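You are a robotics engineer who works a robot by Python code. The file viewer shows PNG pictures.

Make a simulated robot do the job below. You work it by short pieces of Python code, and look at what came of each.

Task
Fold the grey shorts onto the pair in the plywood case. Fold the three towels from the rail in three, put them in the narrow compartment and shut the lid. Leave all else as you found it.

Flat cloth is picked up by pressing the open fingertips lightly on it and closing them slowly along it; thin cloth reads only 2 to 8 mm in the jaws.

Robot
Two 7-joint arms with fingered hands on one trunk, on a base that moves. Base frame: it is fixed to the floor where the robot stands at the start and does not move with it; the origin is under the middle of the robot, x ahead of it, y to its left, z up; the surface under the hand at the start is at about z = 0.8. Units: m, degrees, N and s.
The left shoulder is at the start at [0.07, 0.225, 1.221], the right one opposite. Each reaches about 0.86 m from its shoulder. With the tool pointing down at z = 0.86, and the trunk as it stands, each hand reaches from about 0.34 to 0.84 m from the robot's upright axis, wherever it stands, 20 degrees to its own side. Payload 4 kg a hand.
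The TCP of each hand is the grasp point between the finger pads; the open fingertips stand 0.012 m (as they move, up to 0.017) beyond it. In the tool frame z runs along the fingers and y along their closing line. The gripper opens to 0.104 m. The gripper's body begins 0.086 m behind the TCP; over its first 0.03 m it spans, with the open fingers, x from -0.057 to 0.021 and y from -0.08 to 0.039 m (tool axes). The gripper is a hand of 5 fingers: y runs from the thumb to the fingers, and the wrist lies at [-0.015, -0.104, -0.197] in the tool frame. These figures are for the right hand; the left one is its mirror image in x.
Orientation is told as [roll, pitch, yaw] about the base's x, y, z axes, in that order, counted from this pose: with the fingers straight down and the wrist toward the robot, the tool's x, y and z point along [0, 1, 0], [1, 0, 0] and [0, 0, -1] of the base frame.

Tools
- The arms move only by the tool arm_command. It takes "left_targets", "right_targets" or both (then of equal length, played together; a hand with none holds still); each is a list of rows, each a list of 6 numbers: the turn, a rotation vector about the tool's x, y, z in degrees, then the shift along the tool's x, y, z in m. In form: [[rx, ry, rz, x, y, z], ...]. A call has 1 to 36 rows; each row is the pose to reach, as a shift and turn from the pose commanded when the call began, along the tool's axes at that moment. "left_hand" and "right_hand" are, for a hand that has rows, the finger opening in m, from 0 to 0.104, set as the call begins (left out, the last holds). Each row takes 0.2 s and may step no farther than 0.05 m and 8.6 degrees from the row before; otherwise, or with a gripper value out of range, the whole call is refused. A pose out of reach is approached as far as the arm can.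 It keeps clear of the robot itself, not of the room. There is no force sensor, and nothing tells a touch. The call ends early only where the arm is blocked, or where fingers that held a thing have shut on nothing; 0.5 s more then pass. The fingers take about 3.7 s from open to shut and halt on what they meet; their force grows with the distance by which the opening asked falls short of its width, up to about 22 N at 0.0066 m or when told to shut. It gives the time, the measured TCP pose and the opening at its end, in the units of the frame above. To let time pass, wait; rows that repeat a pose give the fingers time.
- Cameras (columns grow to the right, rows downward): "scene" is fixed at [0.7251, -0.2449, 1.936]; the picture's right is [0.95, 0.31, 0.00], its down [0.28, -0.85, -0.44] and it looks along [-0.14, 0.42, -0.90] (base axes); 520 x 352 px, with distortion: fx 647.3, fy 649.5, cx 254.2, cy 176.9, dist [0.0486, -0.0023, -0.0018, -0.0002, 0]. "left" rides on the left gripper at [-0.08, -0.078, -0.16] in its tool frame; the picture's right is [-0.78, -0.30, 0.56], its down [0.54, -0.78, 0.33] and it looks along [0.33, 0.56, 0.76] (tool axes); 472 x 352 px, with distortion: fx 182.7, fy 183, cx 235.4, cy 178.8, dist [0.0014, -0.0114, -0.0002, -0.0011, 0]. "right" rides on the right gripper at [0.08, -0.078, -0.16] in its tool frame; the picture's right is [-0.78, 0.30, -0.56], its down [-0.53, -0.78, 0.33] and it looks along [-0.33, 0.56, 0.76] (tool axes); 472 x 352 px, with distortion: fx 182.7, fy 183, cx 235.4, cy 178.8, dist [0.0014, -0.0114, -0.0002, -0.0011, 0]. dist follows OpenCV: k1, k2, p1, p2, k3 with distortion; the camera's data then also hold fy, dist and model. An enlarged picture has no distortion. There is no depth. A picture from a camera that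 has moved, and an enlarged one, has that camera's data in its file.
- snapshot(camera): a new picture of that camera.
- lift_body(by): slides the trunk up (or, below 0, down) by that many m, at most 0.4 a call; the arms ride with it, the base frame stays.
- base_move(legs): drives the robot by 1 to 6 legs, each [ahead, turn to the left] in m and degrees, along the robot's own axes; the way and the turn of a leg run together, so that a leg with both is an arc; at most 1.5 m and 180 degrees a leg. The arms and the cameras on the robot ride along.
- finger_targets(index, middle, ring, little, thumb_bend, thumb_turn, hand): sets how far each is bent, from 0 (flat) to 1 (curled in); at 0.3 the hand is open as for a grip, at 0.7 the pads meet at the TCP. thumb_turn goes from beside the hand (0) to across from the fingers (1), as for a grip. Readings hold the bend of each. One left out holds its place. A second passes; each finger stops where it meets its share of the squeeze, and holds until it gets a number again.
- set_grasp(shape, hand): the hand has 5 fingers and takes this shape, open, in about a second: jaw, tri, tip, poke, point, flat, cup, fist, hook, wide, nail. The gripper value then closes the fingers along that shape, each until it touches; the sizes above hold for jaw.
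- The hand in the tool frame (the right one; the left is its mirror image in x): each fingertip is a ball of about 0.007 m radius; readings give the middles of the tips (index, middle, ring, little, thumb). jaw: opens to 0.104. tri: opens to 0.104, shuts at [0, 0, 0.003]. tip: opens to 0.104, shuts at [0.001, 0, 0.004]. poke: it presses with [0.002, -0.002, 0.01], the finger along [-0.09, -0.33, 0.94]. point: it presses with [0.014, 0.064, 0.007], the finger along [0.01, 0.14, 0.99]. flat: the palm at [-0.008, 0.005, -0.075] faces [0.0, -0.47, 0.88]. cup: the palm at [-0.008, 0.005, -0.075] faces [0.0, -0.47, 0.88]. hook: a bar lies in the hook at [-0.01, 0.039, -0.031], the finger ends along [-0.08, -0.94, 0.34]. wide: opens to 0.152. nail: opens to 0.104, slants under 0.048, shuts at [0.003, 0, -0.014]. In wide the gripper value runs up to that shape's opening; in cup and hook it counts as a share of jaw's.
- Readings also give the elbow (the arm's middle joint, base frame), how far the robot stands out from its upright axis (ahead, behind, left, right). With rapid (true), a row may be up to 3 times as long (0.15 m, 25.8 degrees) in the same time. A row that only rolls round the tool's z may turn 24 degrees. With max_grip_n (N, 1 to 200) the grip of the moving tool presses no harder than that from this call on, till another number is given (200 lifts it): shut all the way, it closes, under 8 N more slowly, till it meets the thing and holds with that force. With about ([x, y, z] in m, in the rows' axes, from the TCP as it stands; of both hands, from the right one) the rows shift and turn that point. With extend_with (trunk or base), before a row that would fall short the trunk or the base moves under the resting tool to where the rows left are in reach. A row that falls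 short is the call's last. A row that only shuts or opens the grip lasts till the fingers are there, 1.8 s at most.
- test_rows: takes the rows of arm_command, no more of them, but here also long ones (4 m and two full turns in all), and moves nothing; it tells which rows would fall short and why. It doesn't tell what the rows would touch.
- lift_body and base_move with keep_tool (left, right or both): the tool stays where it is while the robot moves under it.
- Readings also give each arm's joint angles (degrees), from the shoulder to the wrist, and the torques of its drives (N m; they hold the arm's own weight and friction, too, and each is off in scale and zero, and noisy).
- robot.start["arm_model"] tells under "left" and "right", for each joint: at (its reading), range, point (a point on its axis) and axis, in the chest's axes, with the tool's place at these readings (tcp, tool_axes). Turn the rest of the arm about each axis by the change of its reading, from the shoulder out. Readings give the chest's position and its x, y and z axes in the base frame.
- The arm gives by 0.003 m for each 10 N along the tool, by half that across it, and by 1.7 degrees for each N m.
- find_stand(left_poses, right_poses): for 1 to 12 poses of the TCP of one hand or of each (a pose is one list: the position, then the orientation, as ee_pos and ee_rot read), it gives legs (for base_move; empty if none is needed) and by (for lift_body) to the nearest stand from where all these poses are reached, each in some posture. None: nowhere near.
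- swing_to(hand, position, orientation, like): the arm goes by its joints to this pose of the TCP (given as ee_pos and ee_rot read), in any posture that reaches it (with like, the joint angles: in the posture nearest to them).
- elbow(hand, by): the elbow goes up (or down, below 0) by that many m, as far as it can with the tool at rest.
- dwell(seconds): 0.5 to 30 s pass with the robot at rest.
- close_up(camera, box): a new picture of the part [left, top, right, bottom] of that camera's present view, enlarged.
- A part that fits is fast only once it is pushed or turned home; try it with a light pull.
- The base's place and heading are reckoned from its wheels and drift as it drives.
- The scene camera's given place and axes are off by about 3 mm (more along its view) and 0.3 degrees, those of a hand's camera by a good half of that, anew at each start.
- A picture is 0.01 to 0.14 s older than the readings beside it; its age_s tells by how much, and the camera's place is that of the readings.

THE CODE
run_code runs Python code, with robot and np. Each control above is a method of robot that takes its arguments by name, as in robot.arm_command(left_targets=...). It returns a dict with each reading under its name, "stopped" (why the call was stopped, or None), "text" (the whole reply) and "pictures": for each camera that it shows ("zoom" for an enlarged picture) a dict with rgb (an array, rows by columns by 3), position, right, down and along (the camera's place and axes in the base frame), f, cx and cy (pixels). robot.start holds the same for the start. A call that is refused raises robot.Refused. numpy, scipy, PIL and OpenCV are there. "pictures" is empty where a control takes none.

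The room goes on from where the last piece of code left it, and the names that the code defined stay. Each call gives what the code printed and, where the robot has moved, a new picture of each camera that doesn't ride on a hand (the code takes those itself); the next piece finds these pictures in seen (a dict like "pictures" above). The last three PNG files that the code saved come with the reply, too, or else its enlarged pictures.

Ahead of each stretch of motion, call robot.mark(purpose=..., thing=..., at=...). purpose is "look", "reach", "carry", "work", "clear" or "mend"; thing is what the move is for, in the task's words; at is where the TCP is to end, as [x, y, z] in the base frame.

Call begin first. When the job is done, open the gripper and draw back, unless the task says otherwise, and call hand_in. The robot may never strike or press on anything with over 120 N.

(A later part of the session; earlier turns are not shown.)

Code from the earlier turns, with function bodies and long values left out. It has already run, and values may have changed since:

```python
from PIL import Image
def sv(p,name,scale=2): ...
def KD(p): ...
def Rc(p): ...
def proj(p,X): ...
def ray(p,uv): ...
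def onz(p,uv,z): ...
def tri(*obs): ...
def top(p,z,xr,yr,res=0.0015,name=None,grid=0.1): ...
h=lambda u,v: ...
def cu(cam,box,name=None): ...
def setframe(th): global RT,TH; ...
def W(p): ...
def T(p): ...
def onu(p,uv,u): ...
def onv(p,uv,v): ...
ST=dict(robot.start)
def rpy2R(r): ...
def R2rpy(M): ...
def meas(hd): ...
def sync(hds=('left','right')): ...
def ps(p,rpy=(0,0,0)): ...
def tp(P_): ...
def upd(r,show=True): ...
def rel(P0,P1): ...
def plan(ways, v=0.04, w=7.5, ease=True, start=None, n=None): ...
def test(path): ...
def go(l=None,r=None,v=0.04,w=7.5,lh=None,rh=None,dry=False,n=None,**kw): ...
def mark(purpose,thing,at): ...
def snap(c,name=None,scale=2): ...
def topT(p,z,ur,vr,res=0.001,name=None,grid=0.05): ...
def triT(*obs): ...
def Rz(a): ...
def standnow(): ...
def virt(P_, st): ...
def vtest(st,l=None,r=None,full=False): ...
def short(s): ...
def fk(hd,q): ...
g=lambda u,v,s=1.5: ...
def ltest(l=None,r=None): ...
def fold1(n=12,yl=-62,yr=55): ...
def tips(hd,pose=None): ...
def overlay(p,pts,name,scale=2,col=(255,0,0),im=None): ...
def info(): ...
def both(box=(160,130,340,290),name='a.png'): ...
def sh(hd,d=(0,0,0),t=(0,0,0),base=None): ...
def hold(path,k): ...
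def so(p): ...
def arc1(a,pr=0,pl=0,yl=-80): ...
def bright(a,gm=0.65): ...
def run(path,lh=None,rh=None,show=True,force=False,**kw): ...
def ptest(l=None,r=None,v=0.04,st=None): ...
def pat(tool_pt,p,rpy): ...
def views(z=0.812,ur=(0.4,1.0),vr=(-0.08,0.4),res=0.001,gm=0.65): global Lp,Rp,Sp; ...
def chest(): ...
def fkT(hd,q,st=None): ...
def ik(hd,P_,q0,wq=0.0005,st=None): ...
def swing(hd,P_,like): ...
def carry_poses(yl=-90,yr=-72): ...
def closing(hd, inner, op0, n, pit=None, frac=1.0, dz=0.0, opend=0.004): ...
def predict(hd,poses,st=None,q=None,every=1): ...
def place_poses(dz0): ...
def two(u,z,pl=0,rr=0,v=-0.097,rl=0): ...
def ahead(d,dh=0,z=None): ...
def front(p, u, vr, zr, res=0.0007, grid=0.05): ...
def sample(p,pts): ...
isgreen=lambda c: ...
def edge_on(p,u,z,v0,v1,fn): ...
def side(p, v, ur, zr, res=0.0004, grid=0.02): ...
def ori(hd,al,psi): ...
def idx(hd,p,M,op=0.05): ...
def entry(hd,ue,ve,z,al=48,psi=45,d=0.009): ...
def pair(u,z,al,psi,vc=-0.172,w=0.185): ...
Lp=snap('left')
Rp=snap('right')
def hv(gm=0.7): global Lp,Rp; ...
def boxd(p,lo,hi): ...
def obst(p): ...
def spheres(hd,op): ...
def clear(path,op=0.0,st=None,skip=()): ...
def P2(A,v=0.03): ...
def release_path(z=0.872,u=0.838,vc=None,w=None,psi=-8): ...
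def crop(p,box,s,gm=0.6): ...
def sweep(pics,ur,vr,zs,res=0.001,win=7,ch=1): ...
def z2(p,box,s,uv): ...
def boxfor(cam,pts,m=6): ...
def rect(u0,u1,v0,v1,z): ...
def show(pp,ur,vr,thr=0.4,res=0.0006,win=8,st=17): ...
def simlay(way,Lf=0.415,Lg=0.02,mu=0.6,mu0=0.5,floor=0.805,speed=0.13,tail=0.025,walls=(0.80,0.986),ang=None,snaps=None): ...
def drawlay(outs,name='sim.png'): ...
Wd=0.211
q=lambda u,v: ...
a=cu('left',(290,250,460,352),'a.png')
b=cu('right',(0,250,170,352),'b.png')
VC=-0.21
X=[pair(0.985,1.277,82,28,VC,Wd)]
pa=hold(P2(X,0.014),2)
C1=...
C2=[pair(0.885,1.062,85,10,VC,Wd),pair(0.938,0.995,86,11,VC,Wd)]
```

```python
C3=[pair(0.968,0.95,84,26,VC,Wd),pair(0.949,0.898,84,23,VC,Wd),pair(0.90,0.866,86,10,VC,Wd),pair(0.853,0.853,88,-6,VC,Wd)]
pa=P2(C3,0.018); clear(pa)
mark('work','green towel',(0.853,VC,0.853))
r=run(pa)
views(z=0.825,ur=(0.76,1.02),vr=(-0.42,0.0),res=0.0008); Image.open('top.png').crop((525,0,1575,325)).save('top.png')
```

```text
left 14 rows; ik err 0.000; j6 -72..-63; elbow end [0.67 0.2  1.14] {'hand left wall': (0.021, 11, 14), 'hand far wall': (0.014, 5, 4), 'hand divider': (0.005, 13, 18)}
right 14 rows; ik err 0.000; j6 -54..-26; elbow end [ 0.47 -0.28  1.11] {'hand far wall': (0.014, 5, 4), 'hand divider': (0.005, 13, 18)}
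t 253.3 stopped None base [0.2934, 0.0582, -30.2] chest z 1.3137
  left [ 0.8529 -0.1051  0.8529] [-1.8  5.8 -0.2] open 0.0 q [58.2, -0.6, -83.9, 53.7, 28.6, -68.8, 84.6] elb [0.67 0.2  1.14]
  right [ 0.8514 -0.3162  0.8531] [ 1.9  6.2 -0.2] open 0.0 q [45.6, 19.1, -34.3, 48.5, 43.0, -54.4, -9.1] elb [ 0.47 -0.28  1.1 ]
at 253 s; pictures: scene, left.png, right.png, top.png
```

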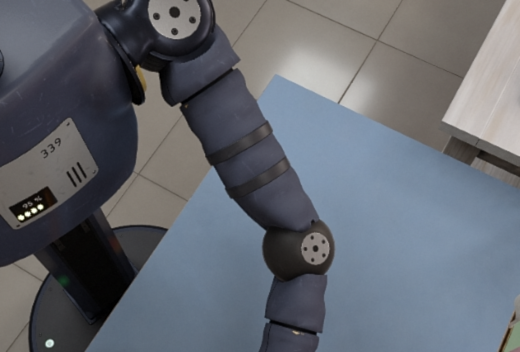

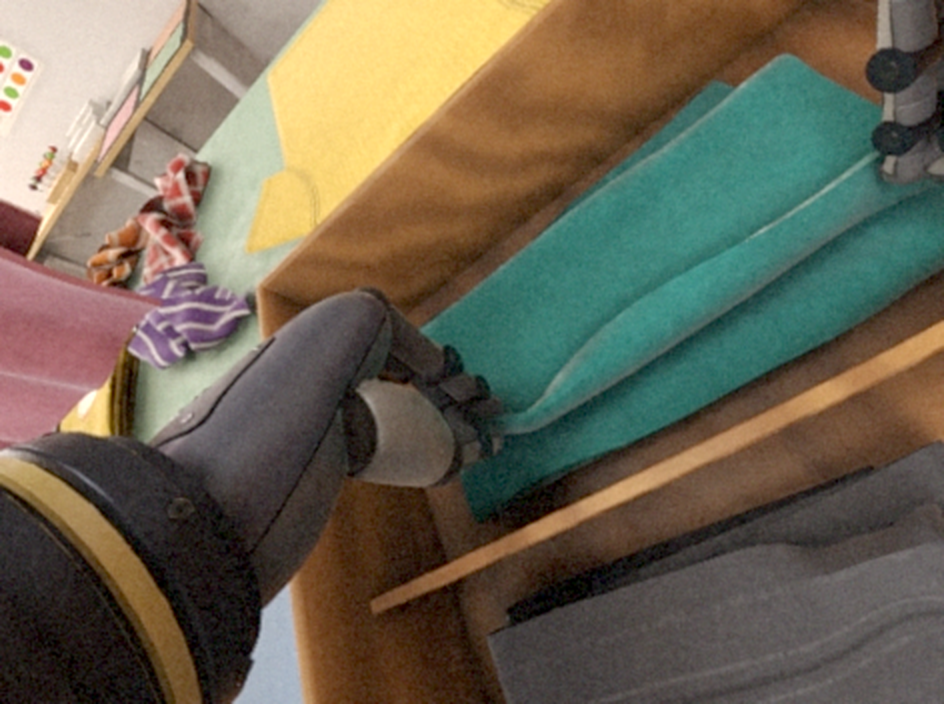

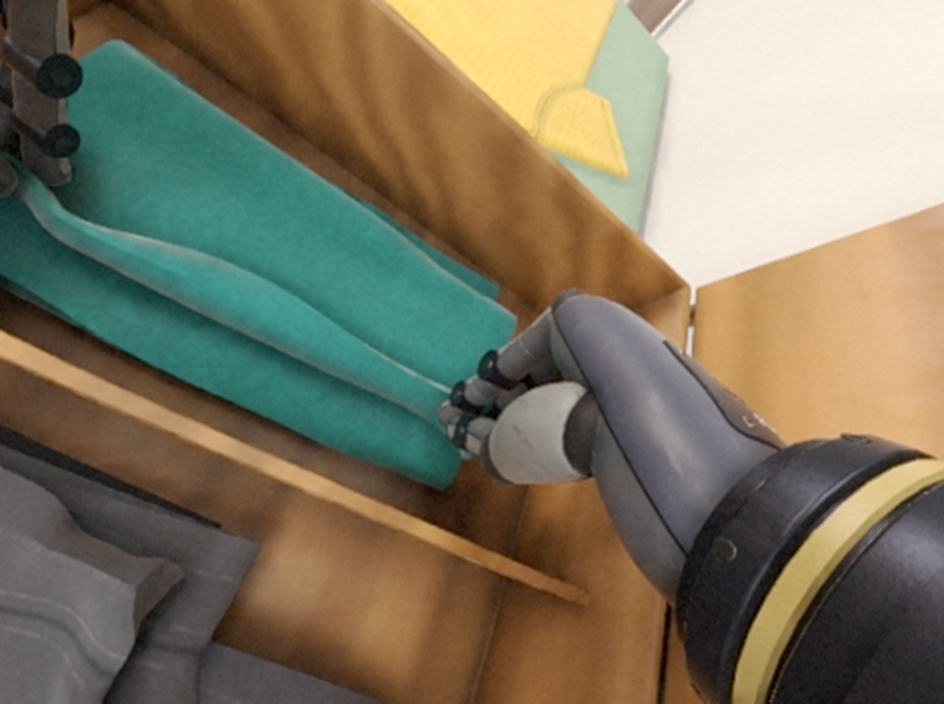

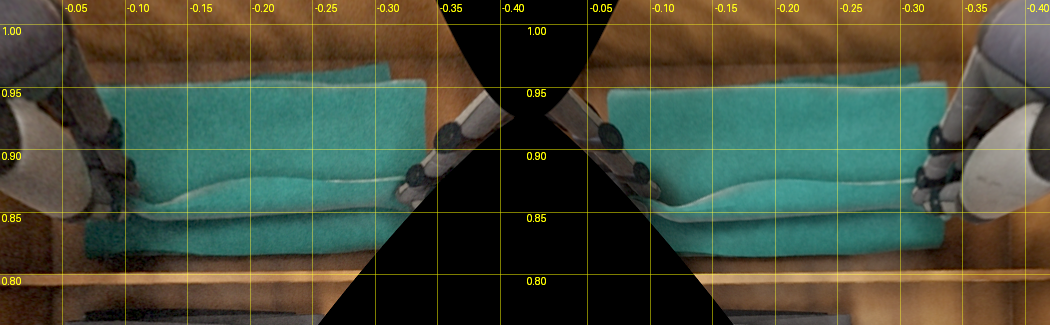

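```python
X=[pair(0.859,0.853,88,-6,VC,Wd)]
pa=plan({'left':[X[0][0]],'right':[X[0][1]]},n=5); clear(pa,0.024)
mark('clear','green towel',(0.859,VC,0.853))
r=run(pa,lh=0.024,rh=0.024)
views(z=0.825,ur=(0.76,1.02),vr=(-0.42,0.0),res=0.0008); Image.open('top.png').crop((525,0,1575,325)).save('top.png')
```

```text
left 5 rows; ik err 0.000; j6 -69..-68; elbow end [0.67 0.2  1.14] {'hand left wall': (0.022, 0, 14), 'hand divider': (0.004, 0, 18)}
right 5 rows; ik err 0.000; j6 -54..-53; elbow end [ 0.47 -0.28  1.11] {'hand divider': (0.004, 0, 18)}
t 255.2 stopped None base [0.2934, 0.0582, -30.2] chest z 1.3137
  left [ 0.8591 -0.1052  0.8535] [-1.9  5.8 -0.2] open 0.0262 q [58.5, -0.9, -83.6, 52.2, 28.9, -67.9, 83.7] elb [0.67 0.2  1.14]
  right [ 0.8581 -0.3156  0.8538] [ 1.9  6.1 -0.2] open 0.0235 q [46.9, 18.0, -34.3, 45.9, 43.1, -53.7, -10.1] elb [ 0.47 -0.28  1.11]
at 255 s; pictures: scene, left.png, right.png, top.png
```

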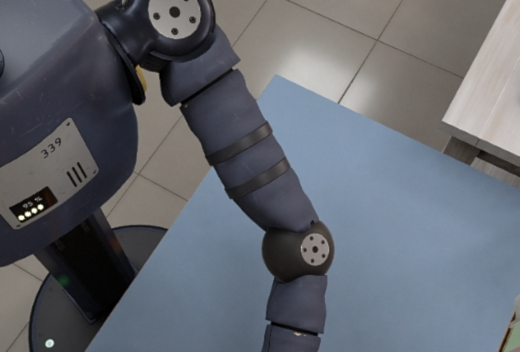

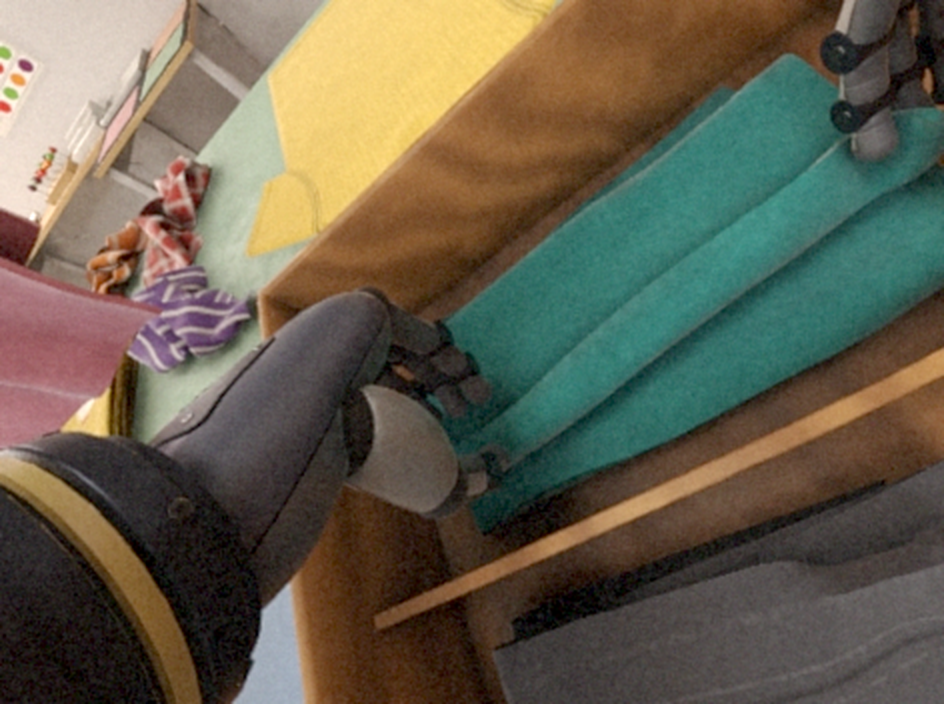

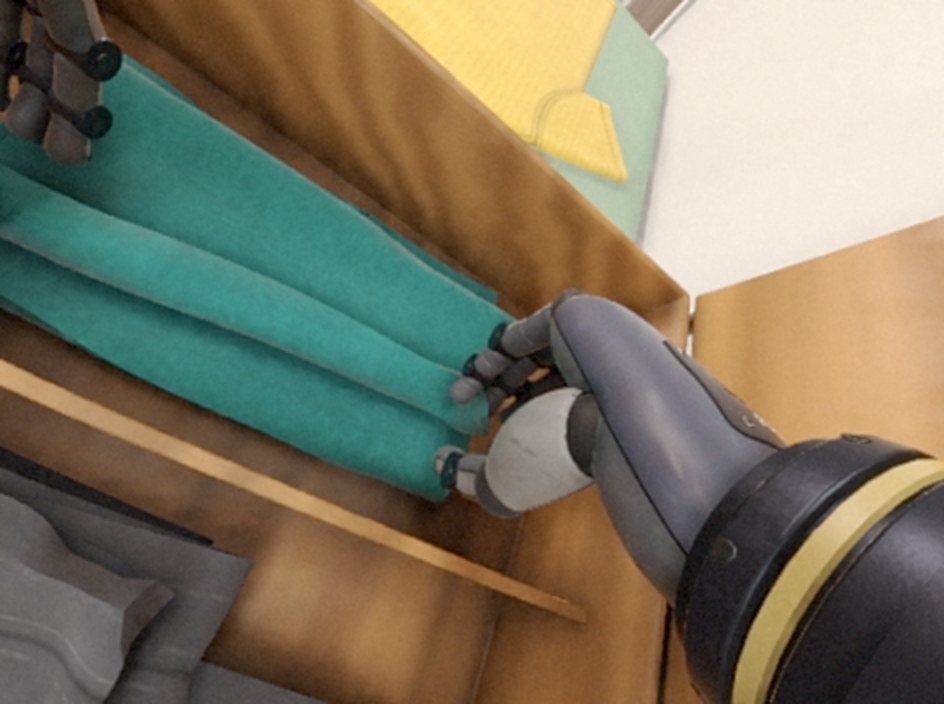

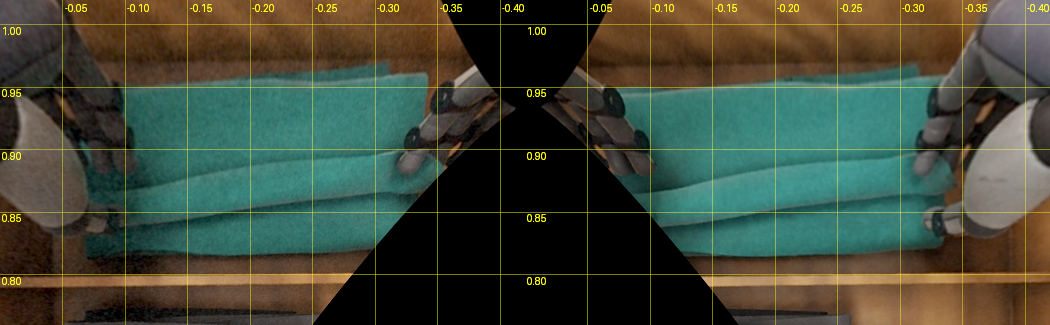

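```python
a=cu('left',boxfor('left',rect(0.81,0.93,-0.29,-0.13,0.825))); b=cu('right',boxfor('right',rect(0.81,0.93,-0.29,-0.13,0.825)))
for n,p in (('a',a),('b',b)): bright(p['rgb'],0.55).resize((944,704),Image.BICUBIC).save(n+'.png')
zs=np.arange(0.802,0.862,0.0005)
show([a,b],(0.81,0.96),(-0.29,-0.13),thr=0.3,st=12,win=7)
print(ST['left_fingertips'] if 'left_fingertips' in ST else [k for k in ST])
```

```text
-0.13 -0.14 -0.15 -0.16 -0.16 -0.17 -0.18 -0.19 -0.19 -0.20 -0.21 -0.21 -0.22 -0.23 -0.24 -0.24 -0.25 -0.26 -0.26 -0.27 -0.28 -0.29
0.955    15    16    16    36    37    37    37    37    61    61    54    47    38    38    38    38    28    29    30    19     .     .
0.948     .     .     .     .     .     .    50    50    51    53    52    51    50    51    51     .     .     .     .     .     .     .
0.941     .     .     .     .     .     .     .    21    59    60    60    59    58    58    59    41    21     .     .    21    22     .
0.934    20    21    21    23    27     .    24    24     .     .    25    25    52    52    51    50    23    23    21     .     .    24
0.926    21    21    13    17    19    22    24     .    27     .    25    17    60    60    60    58    14    18    20     .     .    25
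0.919     .    16    16    18    19    15     .     .    18     .    20    18    17    20    19    13    16    16    18    18     .    25
0.912    17     .    14    14     .    14     .    19    19    50    16    18    19    38    34     .    18    17    19    19    20    28
0.905    15    15    13    14     .    15     .     .     2     2     2     2     2     2     2     2     2     2     2     2     2     2
0.898    17    16     .    16     2     2     2     2     2     2     3     5     7     8    11    13    15    14    14    17    18    18
0.890     2     2     2     2     3     6     9    12    14    16    18    21    22    23    25    29    29    29    30    32    32    35
0.883     7     9    12    14    16    20    22    24    26    29    31    33    36    38    39    44    41    44    43    44    44    40
0.876    18    20    22    25    27    29    32     .     .     .     .     .     .     .     .     .    35    60     .     .     .     .
0.869    28    29     .     .     .     .     .     .     .    36     .    34     2     2     2     2     2     2     2     2     2     2
0.862     .    31    31     .     .     .     2     2     2     2     2     2     2     2     3     5     7     9    10    14    15    14
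0.854     2     2     2     2     2     2     3     5     8    10    13    15    17    20    21    25    28    27    30    28    29     .
0.847     2     3     6    10    12    15    18    22    24    28    31    34    36    37    38    43    43     .    18    19    19    18
0.840    19    21    24    27    29    32    33    35    35    40     .     .     .     .    16    18    18    17    20    21    21    21
0.833    41    42    41    43    44     .     .     .     .     .     .     .     .     .     .    17    18    19     .    21    21    24
0.826     .     .     .     .     .     .     .     .     .     .     .     .     .     .     .     .     .     .     .     .     2     2
0.818     2     2     2     2     2     2     2     2     2     2     2     2     2     2     2     2     3     3     2     2     2     2
0.811    26    31    40    42    54    60    61    61    27    24    24    27    34    40    49    46    40    33    27    22    18    19
[[-0.0063, 0.0189, 0.004], [0.0105, 0.0195, 0.004], [0.0269, 0.0193, -0.0004], [0.0423, 0.0215, -0.0125], [0.001, -0.0199, 0.0025]]
at 255 s; pictures: a.png, b.png
```

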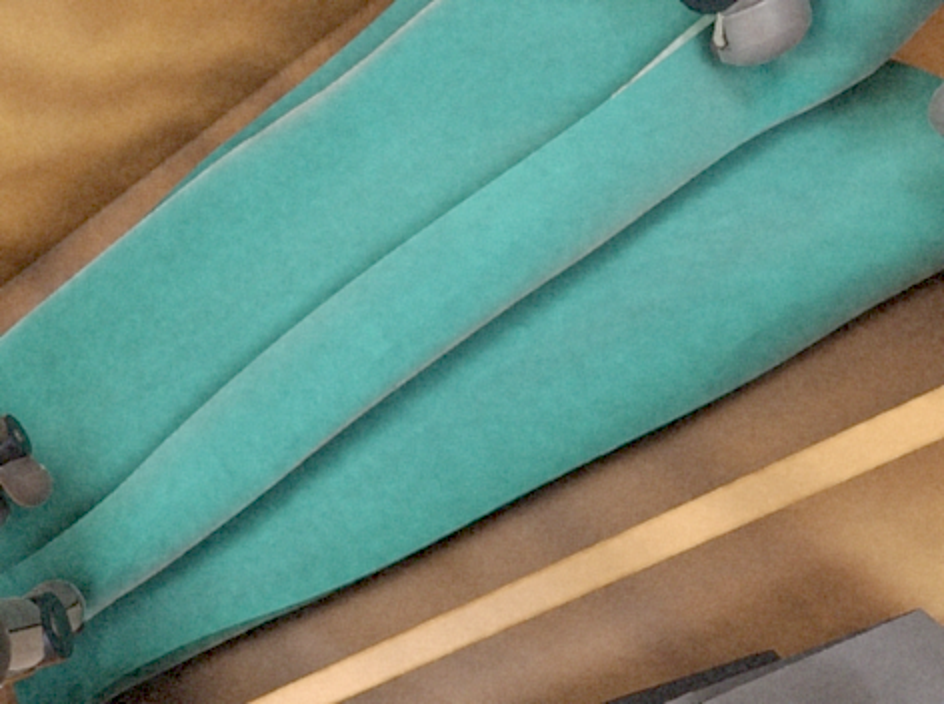

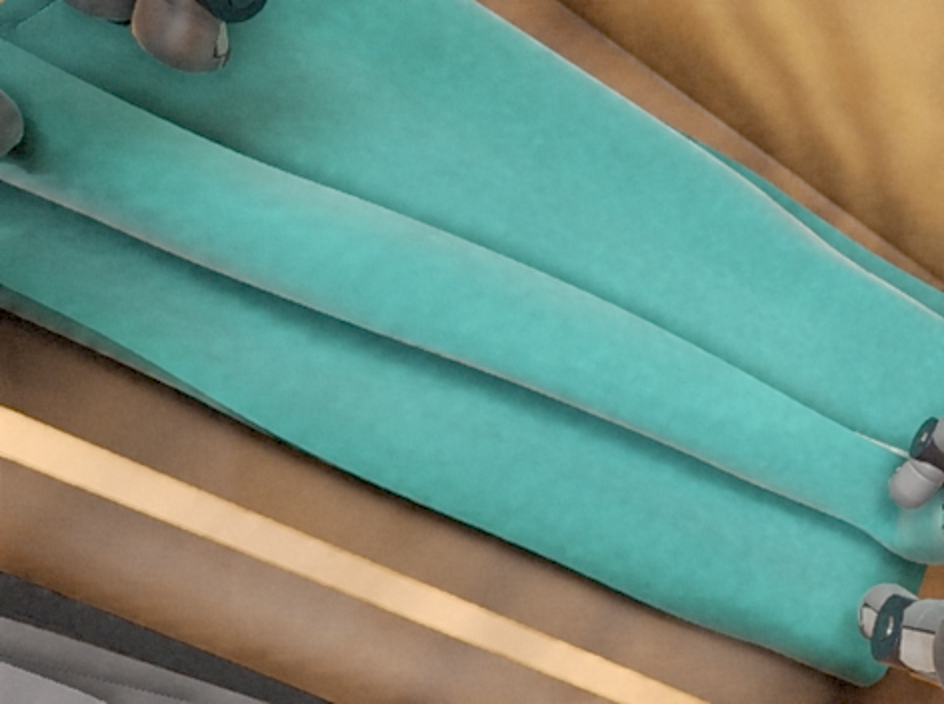

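```python
def thumb(hd,p,al,psi,op): return pat((0,-(op/2+0.007),0.0025),p,ori(hd,al,psi))
vl,vr_=-0.135,-0.283
S0={'left':[sh('left',(0.012,-0.004,0.012)),thumb('left',(0.884,vl,0.85),74,12,0.02),thumb('left',(0.884,vl,0.828),74,12,0.02)],
    'right':[sh('right',(0.012,0.004,0.014)),thumb('right',(0.904,vr_,0.85),74,12,0.02),thumb('right',(0.904,vr_,0.828),74,12,0.02)]}
pa0=plan(S0,[0.02,0.025,0.012]); clear(pa0,0.02)
n=13; pa1={'left':[],'right':[]}; ops=[]
for k in range(1,n+1):
    op=min(0.09,0.02+0.0056*k); ops.append(op); f=k/n
    for hd,u0,u1,v in (('left',0.884,0.826,vl),('right',0.904,0.828,vr_)):
        u=u0+(u1-u0)*f; z=np.interp(u,[0.826,0.845,0.865],[0.836,0.834,0.828])
        pa1[hd].append(thumb(hd,(u,v,z),74,12-7*f,op))
for k in (3,6,9,12): clear({hd:[x[k]] for hd,x in pa1.items()},ops[k])
print(ltest(S0['left']+pa1['left'],S0['right']+pa1['right']))
```

```text
left 7 rows; ik err 0.000; j6 -68..-52; elbow end [0.65 0.19 1.12] {'hand left wall': (0.023, 6, 20), 'hand divider': (0.019, 0, 18), 'hand table': (0.021, 6, 16)}
right 7 rows; ik err 0.002; j6 -54..-34; elbow end [ 0.52 -0.24  1.13] {'hand far wall': (0.027, 4, 2), 'hand divider': (0.019, 0, 18), 'hand table': (0.021, 6, 16)}
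left 1 rows; ik err 0.001; j6 -53..-53; elbow end [0.65 0.2  1.12] {'hand left wall': (0.023, 0, 20), 'hand divider': (0.017, 0, 19), 'hand table': (0.021, 0, 16)}
right 1 rows; ik err 0.002; j6 -37..-37; elbow end [ 0.5  -0.25  1.11] {'hand table': (0.021, 0, 16)}
left 1 rows; ik err 0.000; j6 -54..-54; elbow end [0.66 0.2  1.12] {'hand left wall': (0.024, 0, 20), 'hand divider': (0.015, 0, 19), 'hand table': (0.024, 0, 16)}
right 1 rows; ik err 0.002; j6 -39..-39; elbow end [ 0.49 -0.25  1.1 ] {'hand divider': (0.024, 0, 19), 'hand table': (0.021, 0, 16)}
left 1 rows; ik err 0.000; j6 -54..-54; elbow end [0.66 0.21 1.12] {'hand left wall': (0.026, 0, 20), 'hand divider': (0.014, 0, 19), 'hand table': (0.027, 0, 16)}
right 1 rows; ik err 0.001; j6 -42..-42; elbow end [ 0.48 -0.26  1.1 ] {'hand divider': (0.019, 0, 19), 'hand table': (0.026, 0, 16)}
left 1 rows; ik err 0.000; j6 -55..-55; elbow end [0.66 0.21 1.12] {'hand left wall': (0.026, 0, 20), 'hand divider': (0.008, 0, 17), 'hand table': (0.029, 0, 16)}
right 1 rows; ik err 0.001; j6 -44..-44; elbow end [ 0.47 -0.26  1.09] {'hand divider': (0.01, 0, 17), 'hand table': (0.028, 0, 16)}
OK
at 255 s; pictures: scene
```

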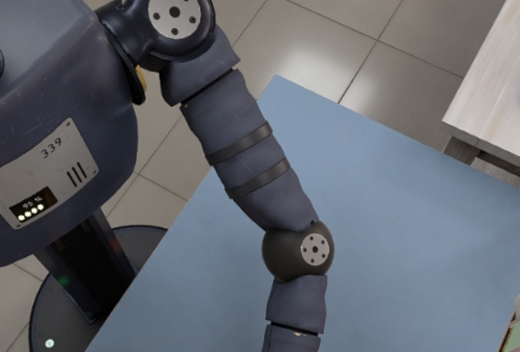

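```python
mark('work','green towel',(0.88,-0.21,0.84))
r=run(pa0,lh=0.02,rh=0.02); info(); hv()
```

```text
t 257.3 stopped None base [0.2934, 0.0582, -30.2] chest z 1.3135
  left [ 0.8999 -0.1336  0.8344] [-16.2 -11.5   3.4] open 0.019 q [53.8, -2.9, -88.2, 45.4, 3.6, -52.3, 109.5] elb [0.65 0.19 1.12]
  right [ 0.9186 -0.2849  0.8344] [ 16.2 -11.3  -3.3] open 0.0201 q [52.9, 7.6, -17.2, 15.4, 71.7, -34.0, -49.6] elb [ 0.52 -0.24  1.13]
left tips z [0.8357 0.8312 0.8303 0.8375 0.828 ] bend [0.62, 0.62, 0.62, 0.62, 0.63, 1.0] tq [16.67, -2.95, 4.27, 3.06, -0.93, 0.01, -0.07] dz [-0.0002 -0.0002  0.0007]
right tips z [0.8368 0.8307 0.8306 0.838  0.8283] bend [0.63, 0.62, 0.62, 0.62, 0.63, 1.0] tq [17.39, -0.24, 0.45, 4.89, 0.23, 0.49, 0.1] dz [-0.0015  0.      0.0007]
at 257 s; pictures: scene, left.png, right.png
```

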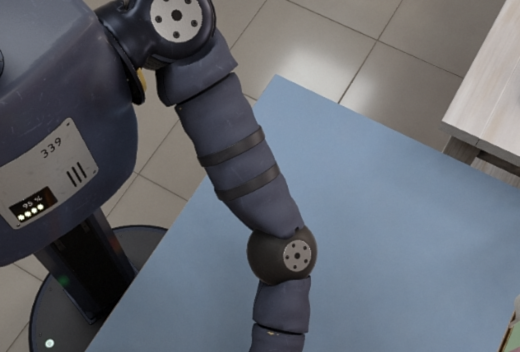

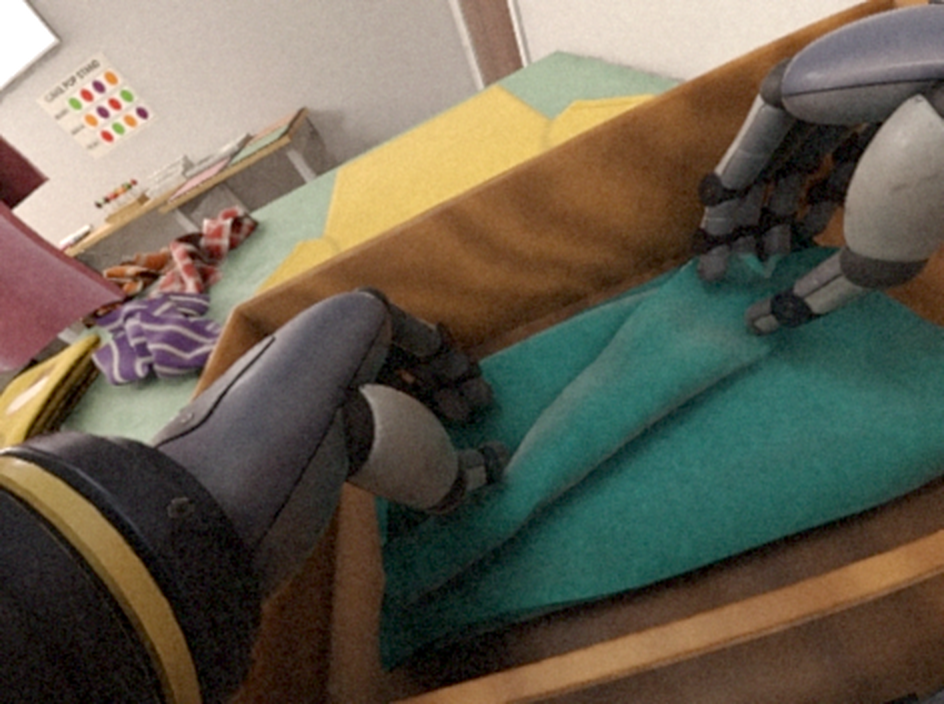

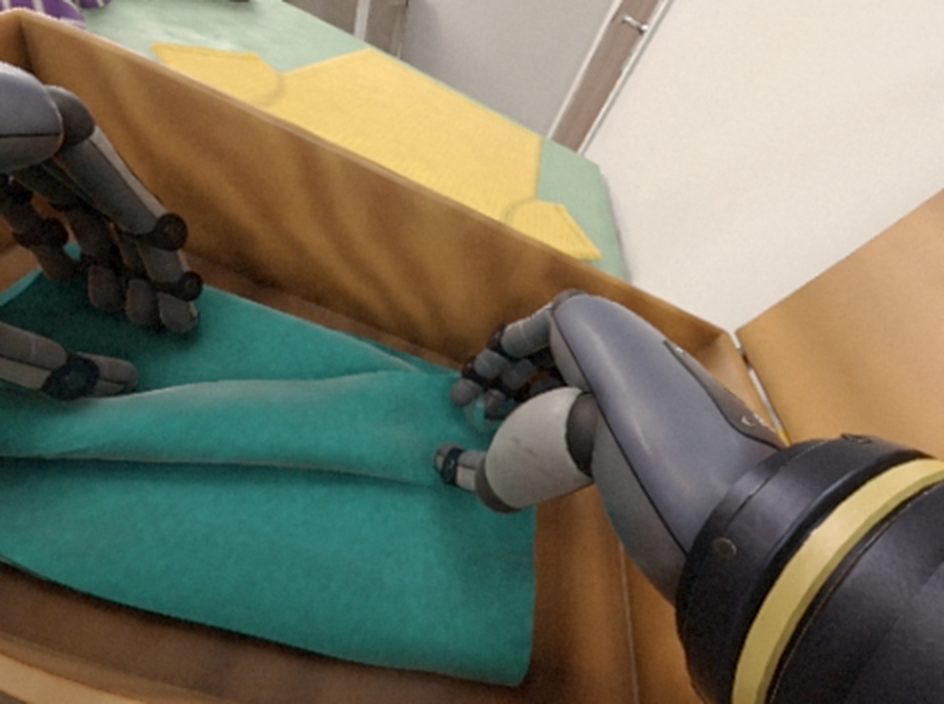

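```python
a=cu('left',(320,85,430,180)); b=cu('right',(200,160,290,250))
for n,p in (('a',a),('b',b)): bright(p['rgb'],0.5).resize((944,704),Image.BICUBIC).save(n+'.png')
im=np.hstack([np.array(bright(topT(p,0.828,(0.78,1.0),(-0.38,-0.04),res=0.0006),0.6)) for p in (Lp,Rp)]); Image.fromarray(im).save('t2.png')
```

```text
at 257 s; pictures: a.png, b.png, t2.png
```

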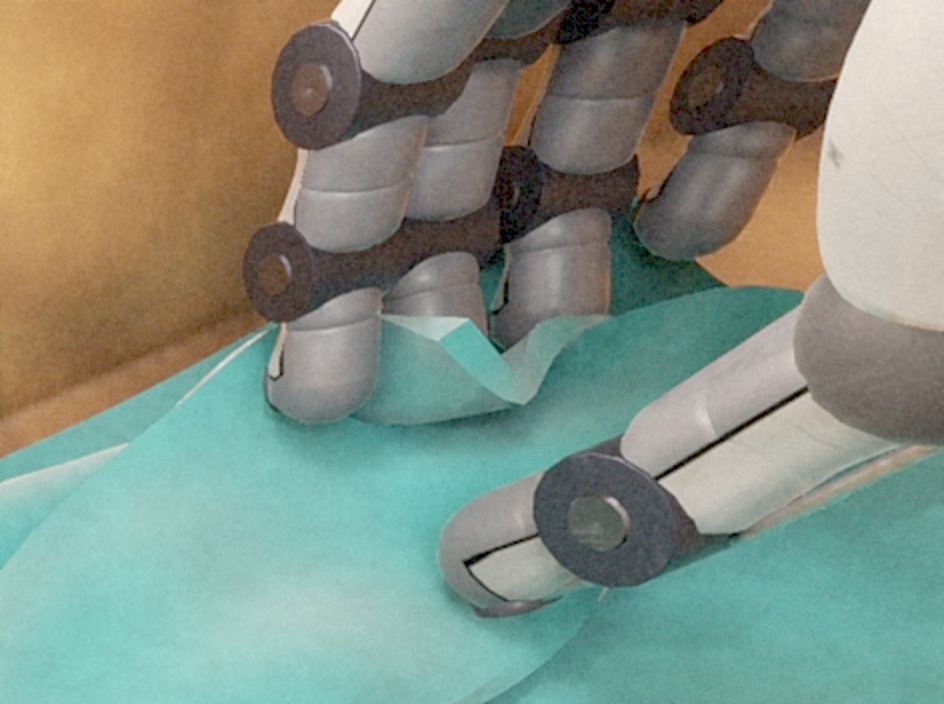

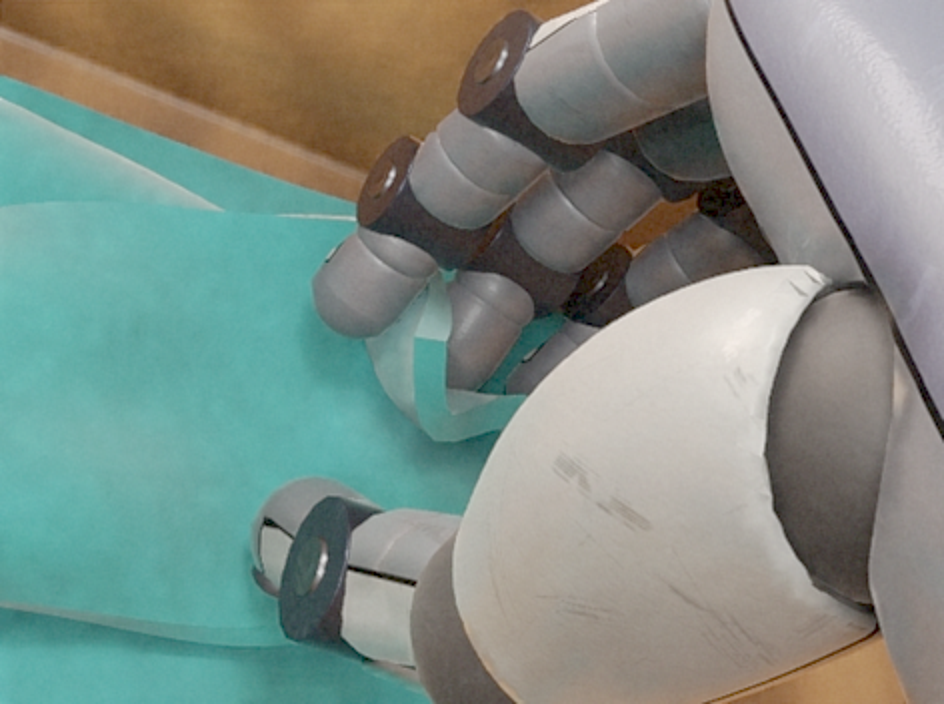

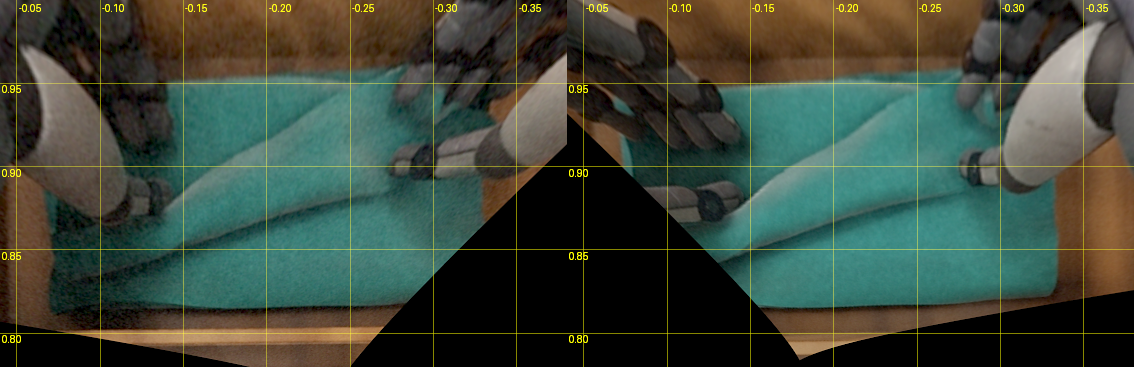

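```python
Rw=[ps((0.912,-0.292,0.856),ori('right',77,9)),ps((0.875,-0.308,0.872),ori('right',84,-2)),ps((0.836,-0.318,0.870),ori('right',88,-11))]
pr=plan({'right':Rw},0.02,n=13)
pa={'left':pa1['left'],'right':pr['right']}; clear(pr,0.0)
mark('mend','green towel',(0.836,-0.318,0.87))
r=run(pa,lh=0.09,rh=0); info(); hv()
im=np.hstack([np.array(bright(topT(p,0.828,(0.78,1.0),(-0.38,-0.04),res=0.0006),0.6)) for p in (Lp,Rp)]); Image.fromarray(im).save('t2.png')
```

```text
right 13 rows; ik err 0.001; j6 -62..-35; elbow end [ 0.47 -0.29  1.11] {'hand divider': (0.008, 12, 17), 'hand table': (0.026, 0, 8)}
t 260.4 stopped None base [0.2934, 0.0582, -30.2] chest z 1.3133
  left [ 0.8781 -0.1338  0.8425] [-15.9  -5.    1.3] open 0.0904 q [55.1, 0.5, -87.1, 53.2, 12.9, -54.8, 103.2] elb [0.66 0.21 1.12]
  right [ 0.8347 -0.3177  0.8703] [ 2.1 11.1  0.4] open 0.0 q [47.4, 21.7, -37.7, 51.9, 45.4, -61.5, -6.4] elb [ 0.46 -0.3   1.11]
left tips z [0.8447 0.8402 0.8388 0.8495 0.8351] bend [0.35, 0.35, 0.35, 0.38, 0.35, 0.98] tq [16.17, -3.58, 4.97, 2.96, -0.96, 0.2, -0.12] dz [ 0.0003 -0.0008 -0.0003]
right tips z [0.8661 0.8642 0.8686 0.8805 0.8684] bend [0.71, 0.69, 0.71, 0.72, 0.7, 1.0] tq [16.38, 2.33, 4.03, 4.65, 0.12, 0.64, 0.13] dz [-0.0012  0.0006  0.0003]
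at 261 s; pictures: scene, left.png, right.png, t2.png
```

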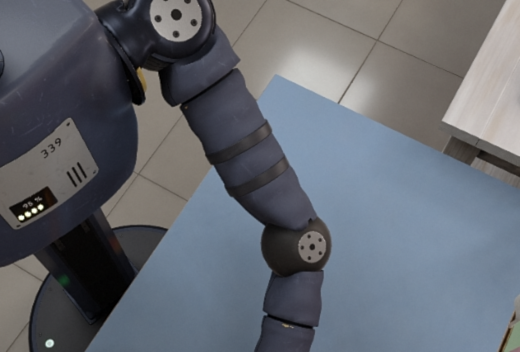

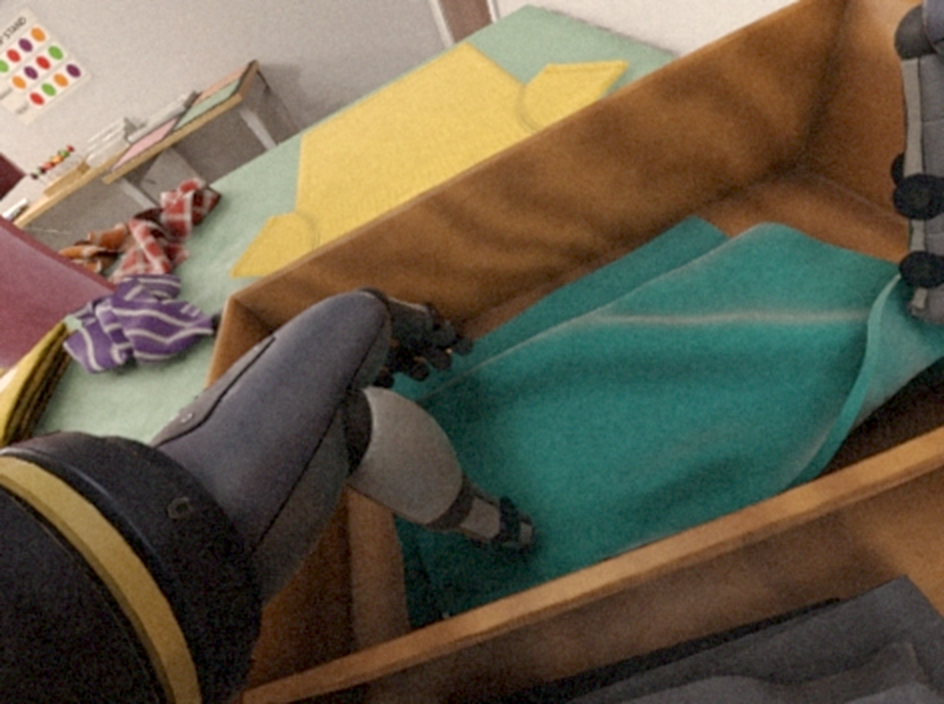

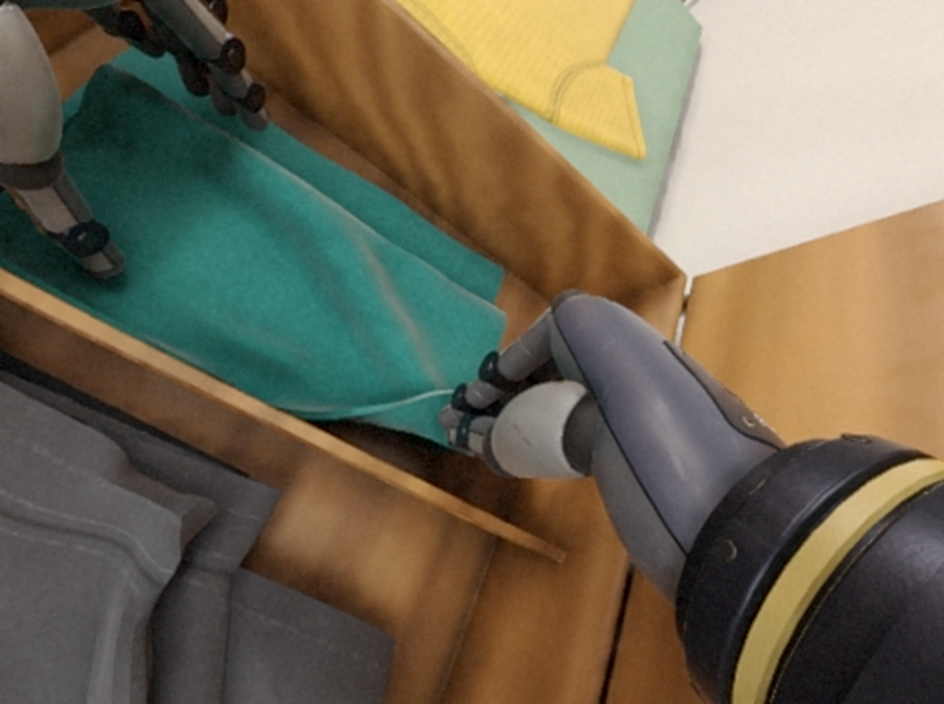

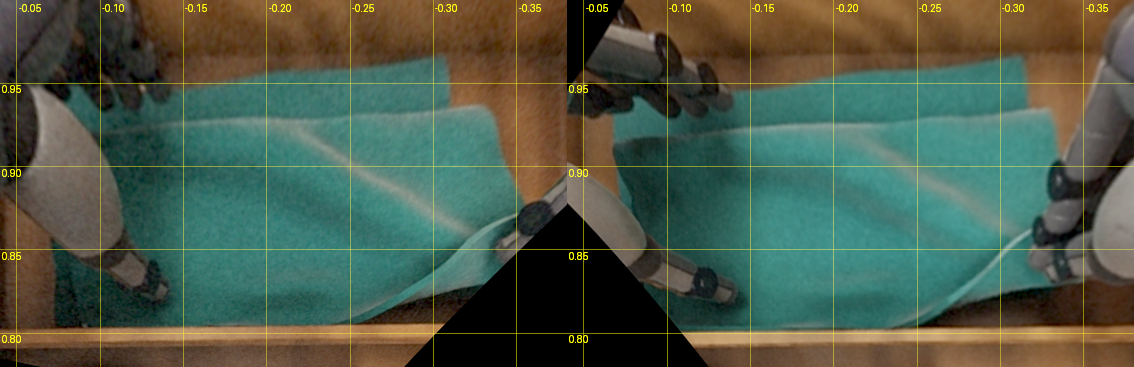

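```python
a=cu('left',(190,215,370,335)); b=cu('right',(0,110,170,230)); c=cu('left',(340,130,472,270))
for n,p in (('a',a),('b',b),('c',c)): bright(p['rgb'],0.42).resize((944,704),Image.BICUBIC).save(n+'.png')
print(T(a['position']),T(b['position']))
```

```text
[ 0.7856 -0.1684  1.0109] [ 0.7887 -0.244   1.0454]
at 261 s; pictures: a.png, b.png, c.png
```

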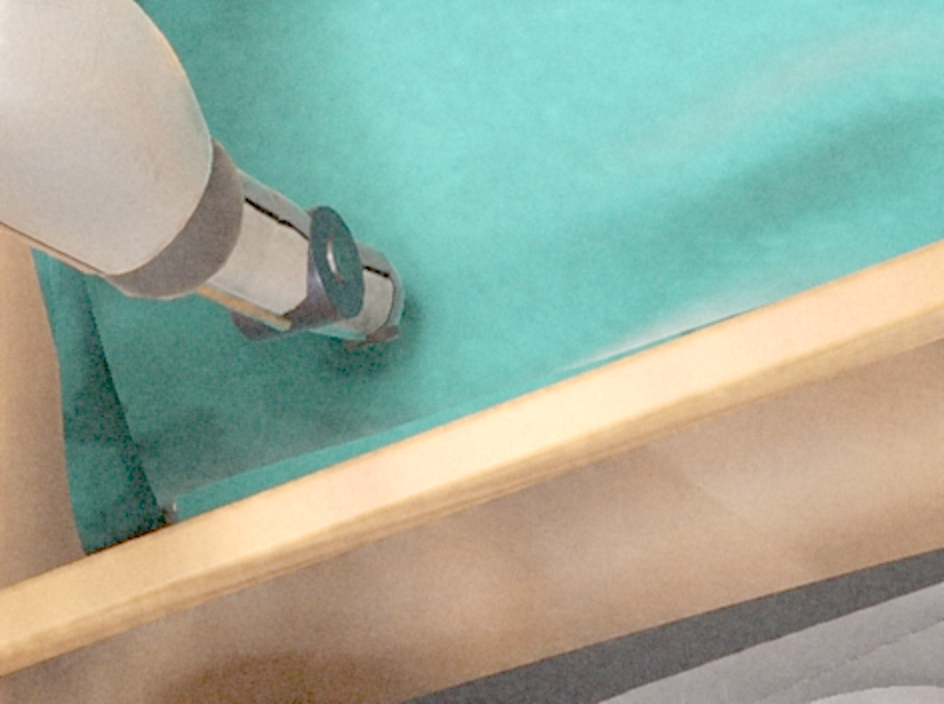

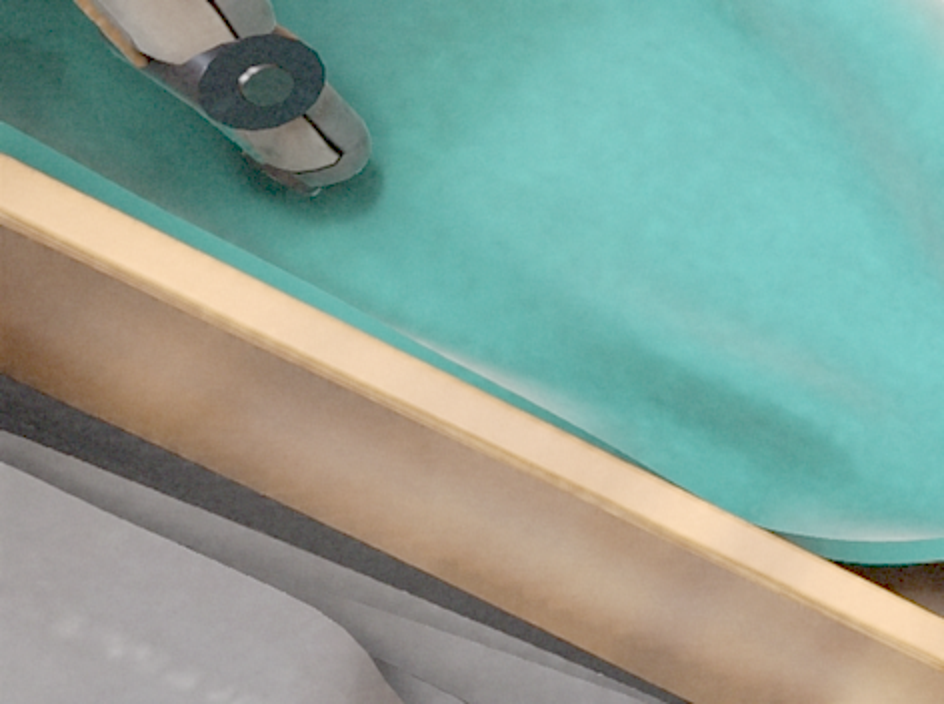

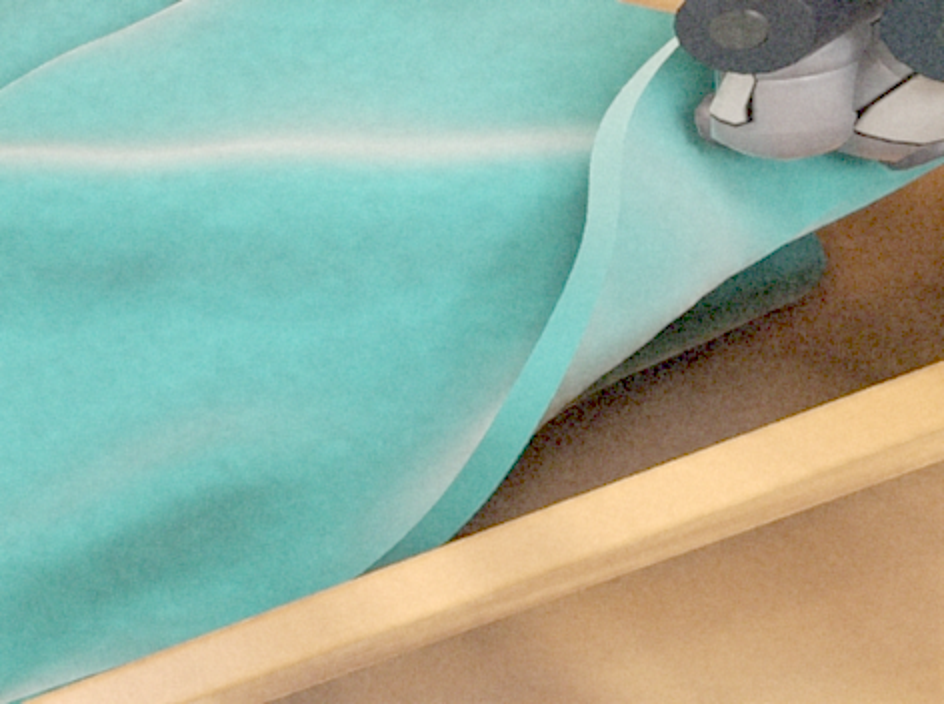

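```python
mark('clear','green towel',(0.835,-0.318,0.87))
r=robot.finger_targets(hand='right',middle=0.48,ring=0.48,little=0.48,thumb_bend=0.64); upd(r); info(); hv()
c=cu('left',(340,100,472,270)); bright(c['rgb'],0.45).resize((944,704),Image.BICUBIC).save('c.png')
```

```text
t 261.9 stopped None base [0.2934, 0.0582, -30.2] chest z 1.3133
  left [ 0.8781 -0.134   0.8425] [-15.9  -5.    1.2] open 0.0904 q [55.1, 0.5, -87.1, 53.2, 12.9, -54.8, 103.2] elb [0.66 0.21 1.12]
  right [ 0.8345 -0.3177  0.8702] [ 2.2 11.1  0.4] open 0.0 q [47.4, 21.7, -37.7, 51.9, 45.4, -61.6, -6.4] elb [ 0.46 -0.3   1.11]
left tips z [0.8447 0.8402 0.8388 0.8495 0.8351] bend [0.35, 0.35, 0.35, 0.38, 0.35, 0.98] tq [16.45, -2.87, 5.07, 2.89, -0.96, 0.16, -0.07] dz [ 0.0003 -0.001  -0.0003]
right tips z [0.8742 0.8599 0.8636 0.8728 0.8705] bend [0.75, 0.53, 0.57, 0.52, 0.63, 1.0] tq [16.75, 1.77, 3.7, 4.58, 0.08, 0.78, 0.08] dz [-0.0014  0.0006  0.0002]
at 262 s; pictures: scene, left.png, right.png, c.png
```

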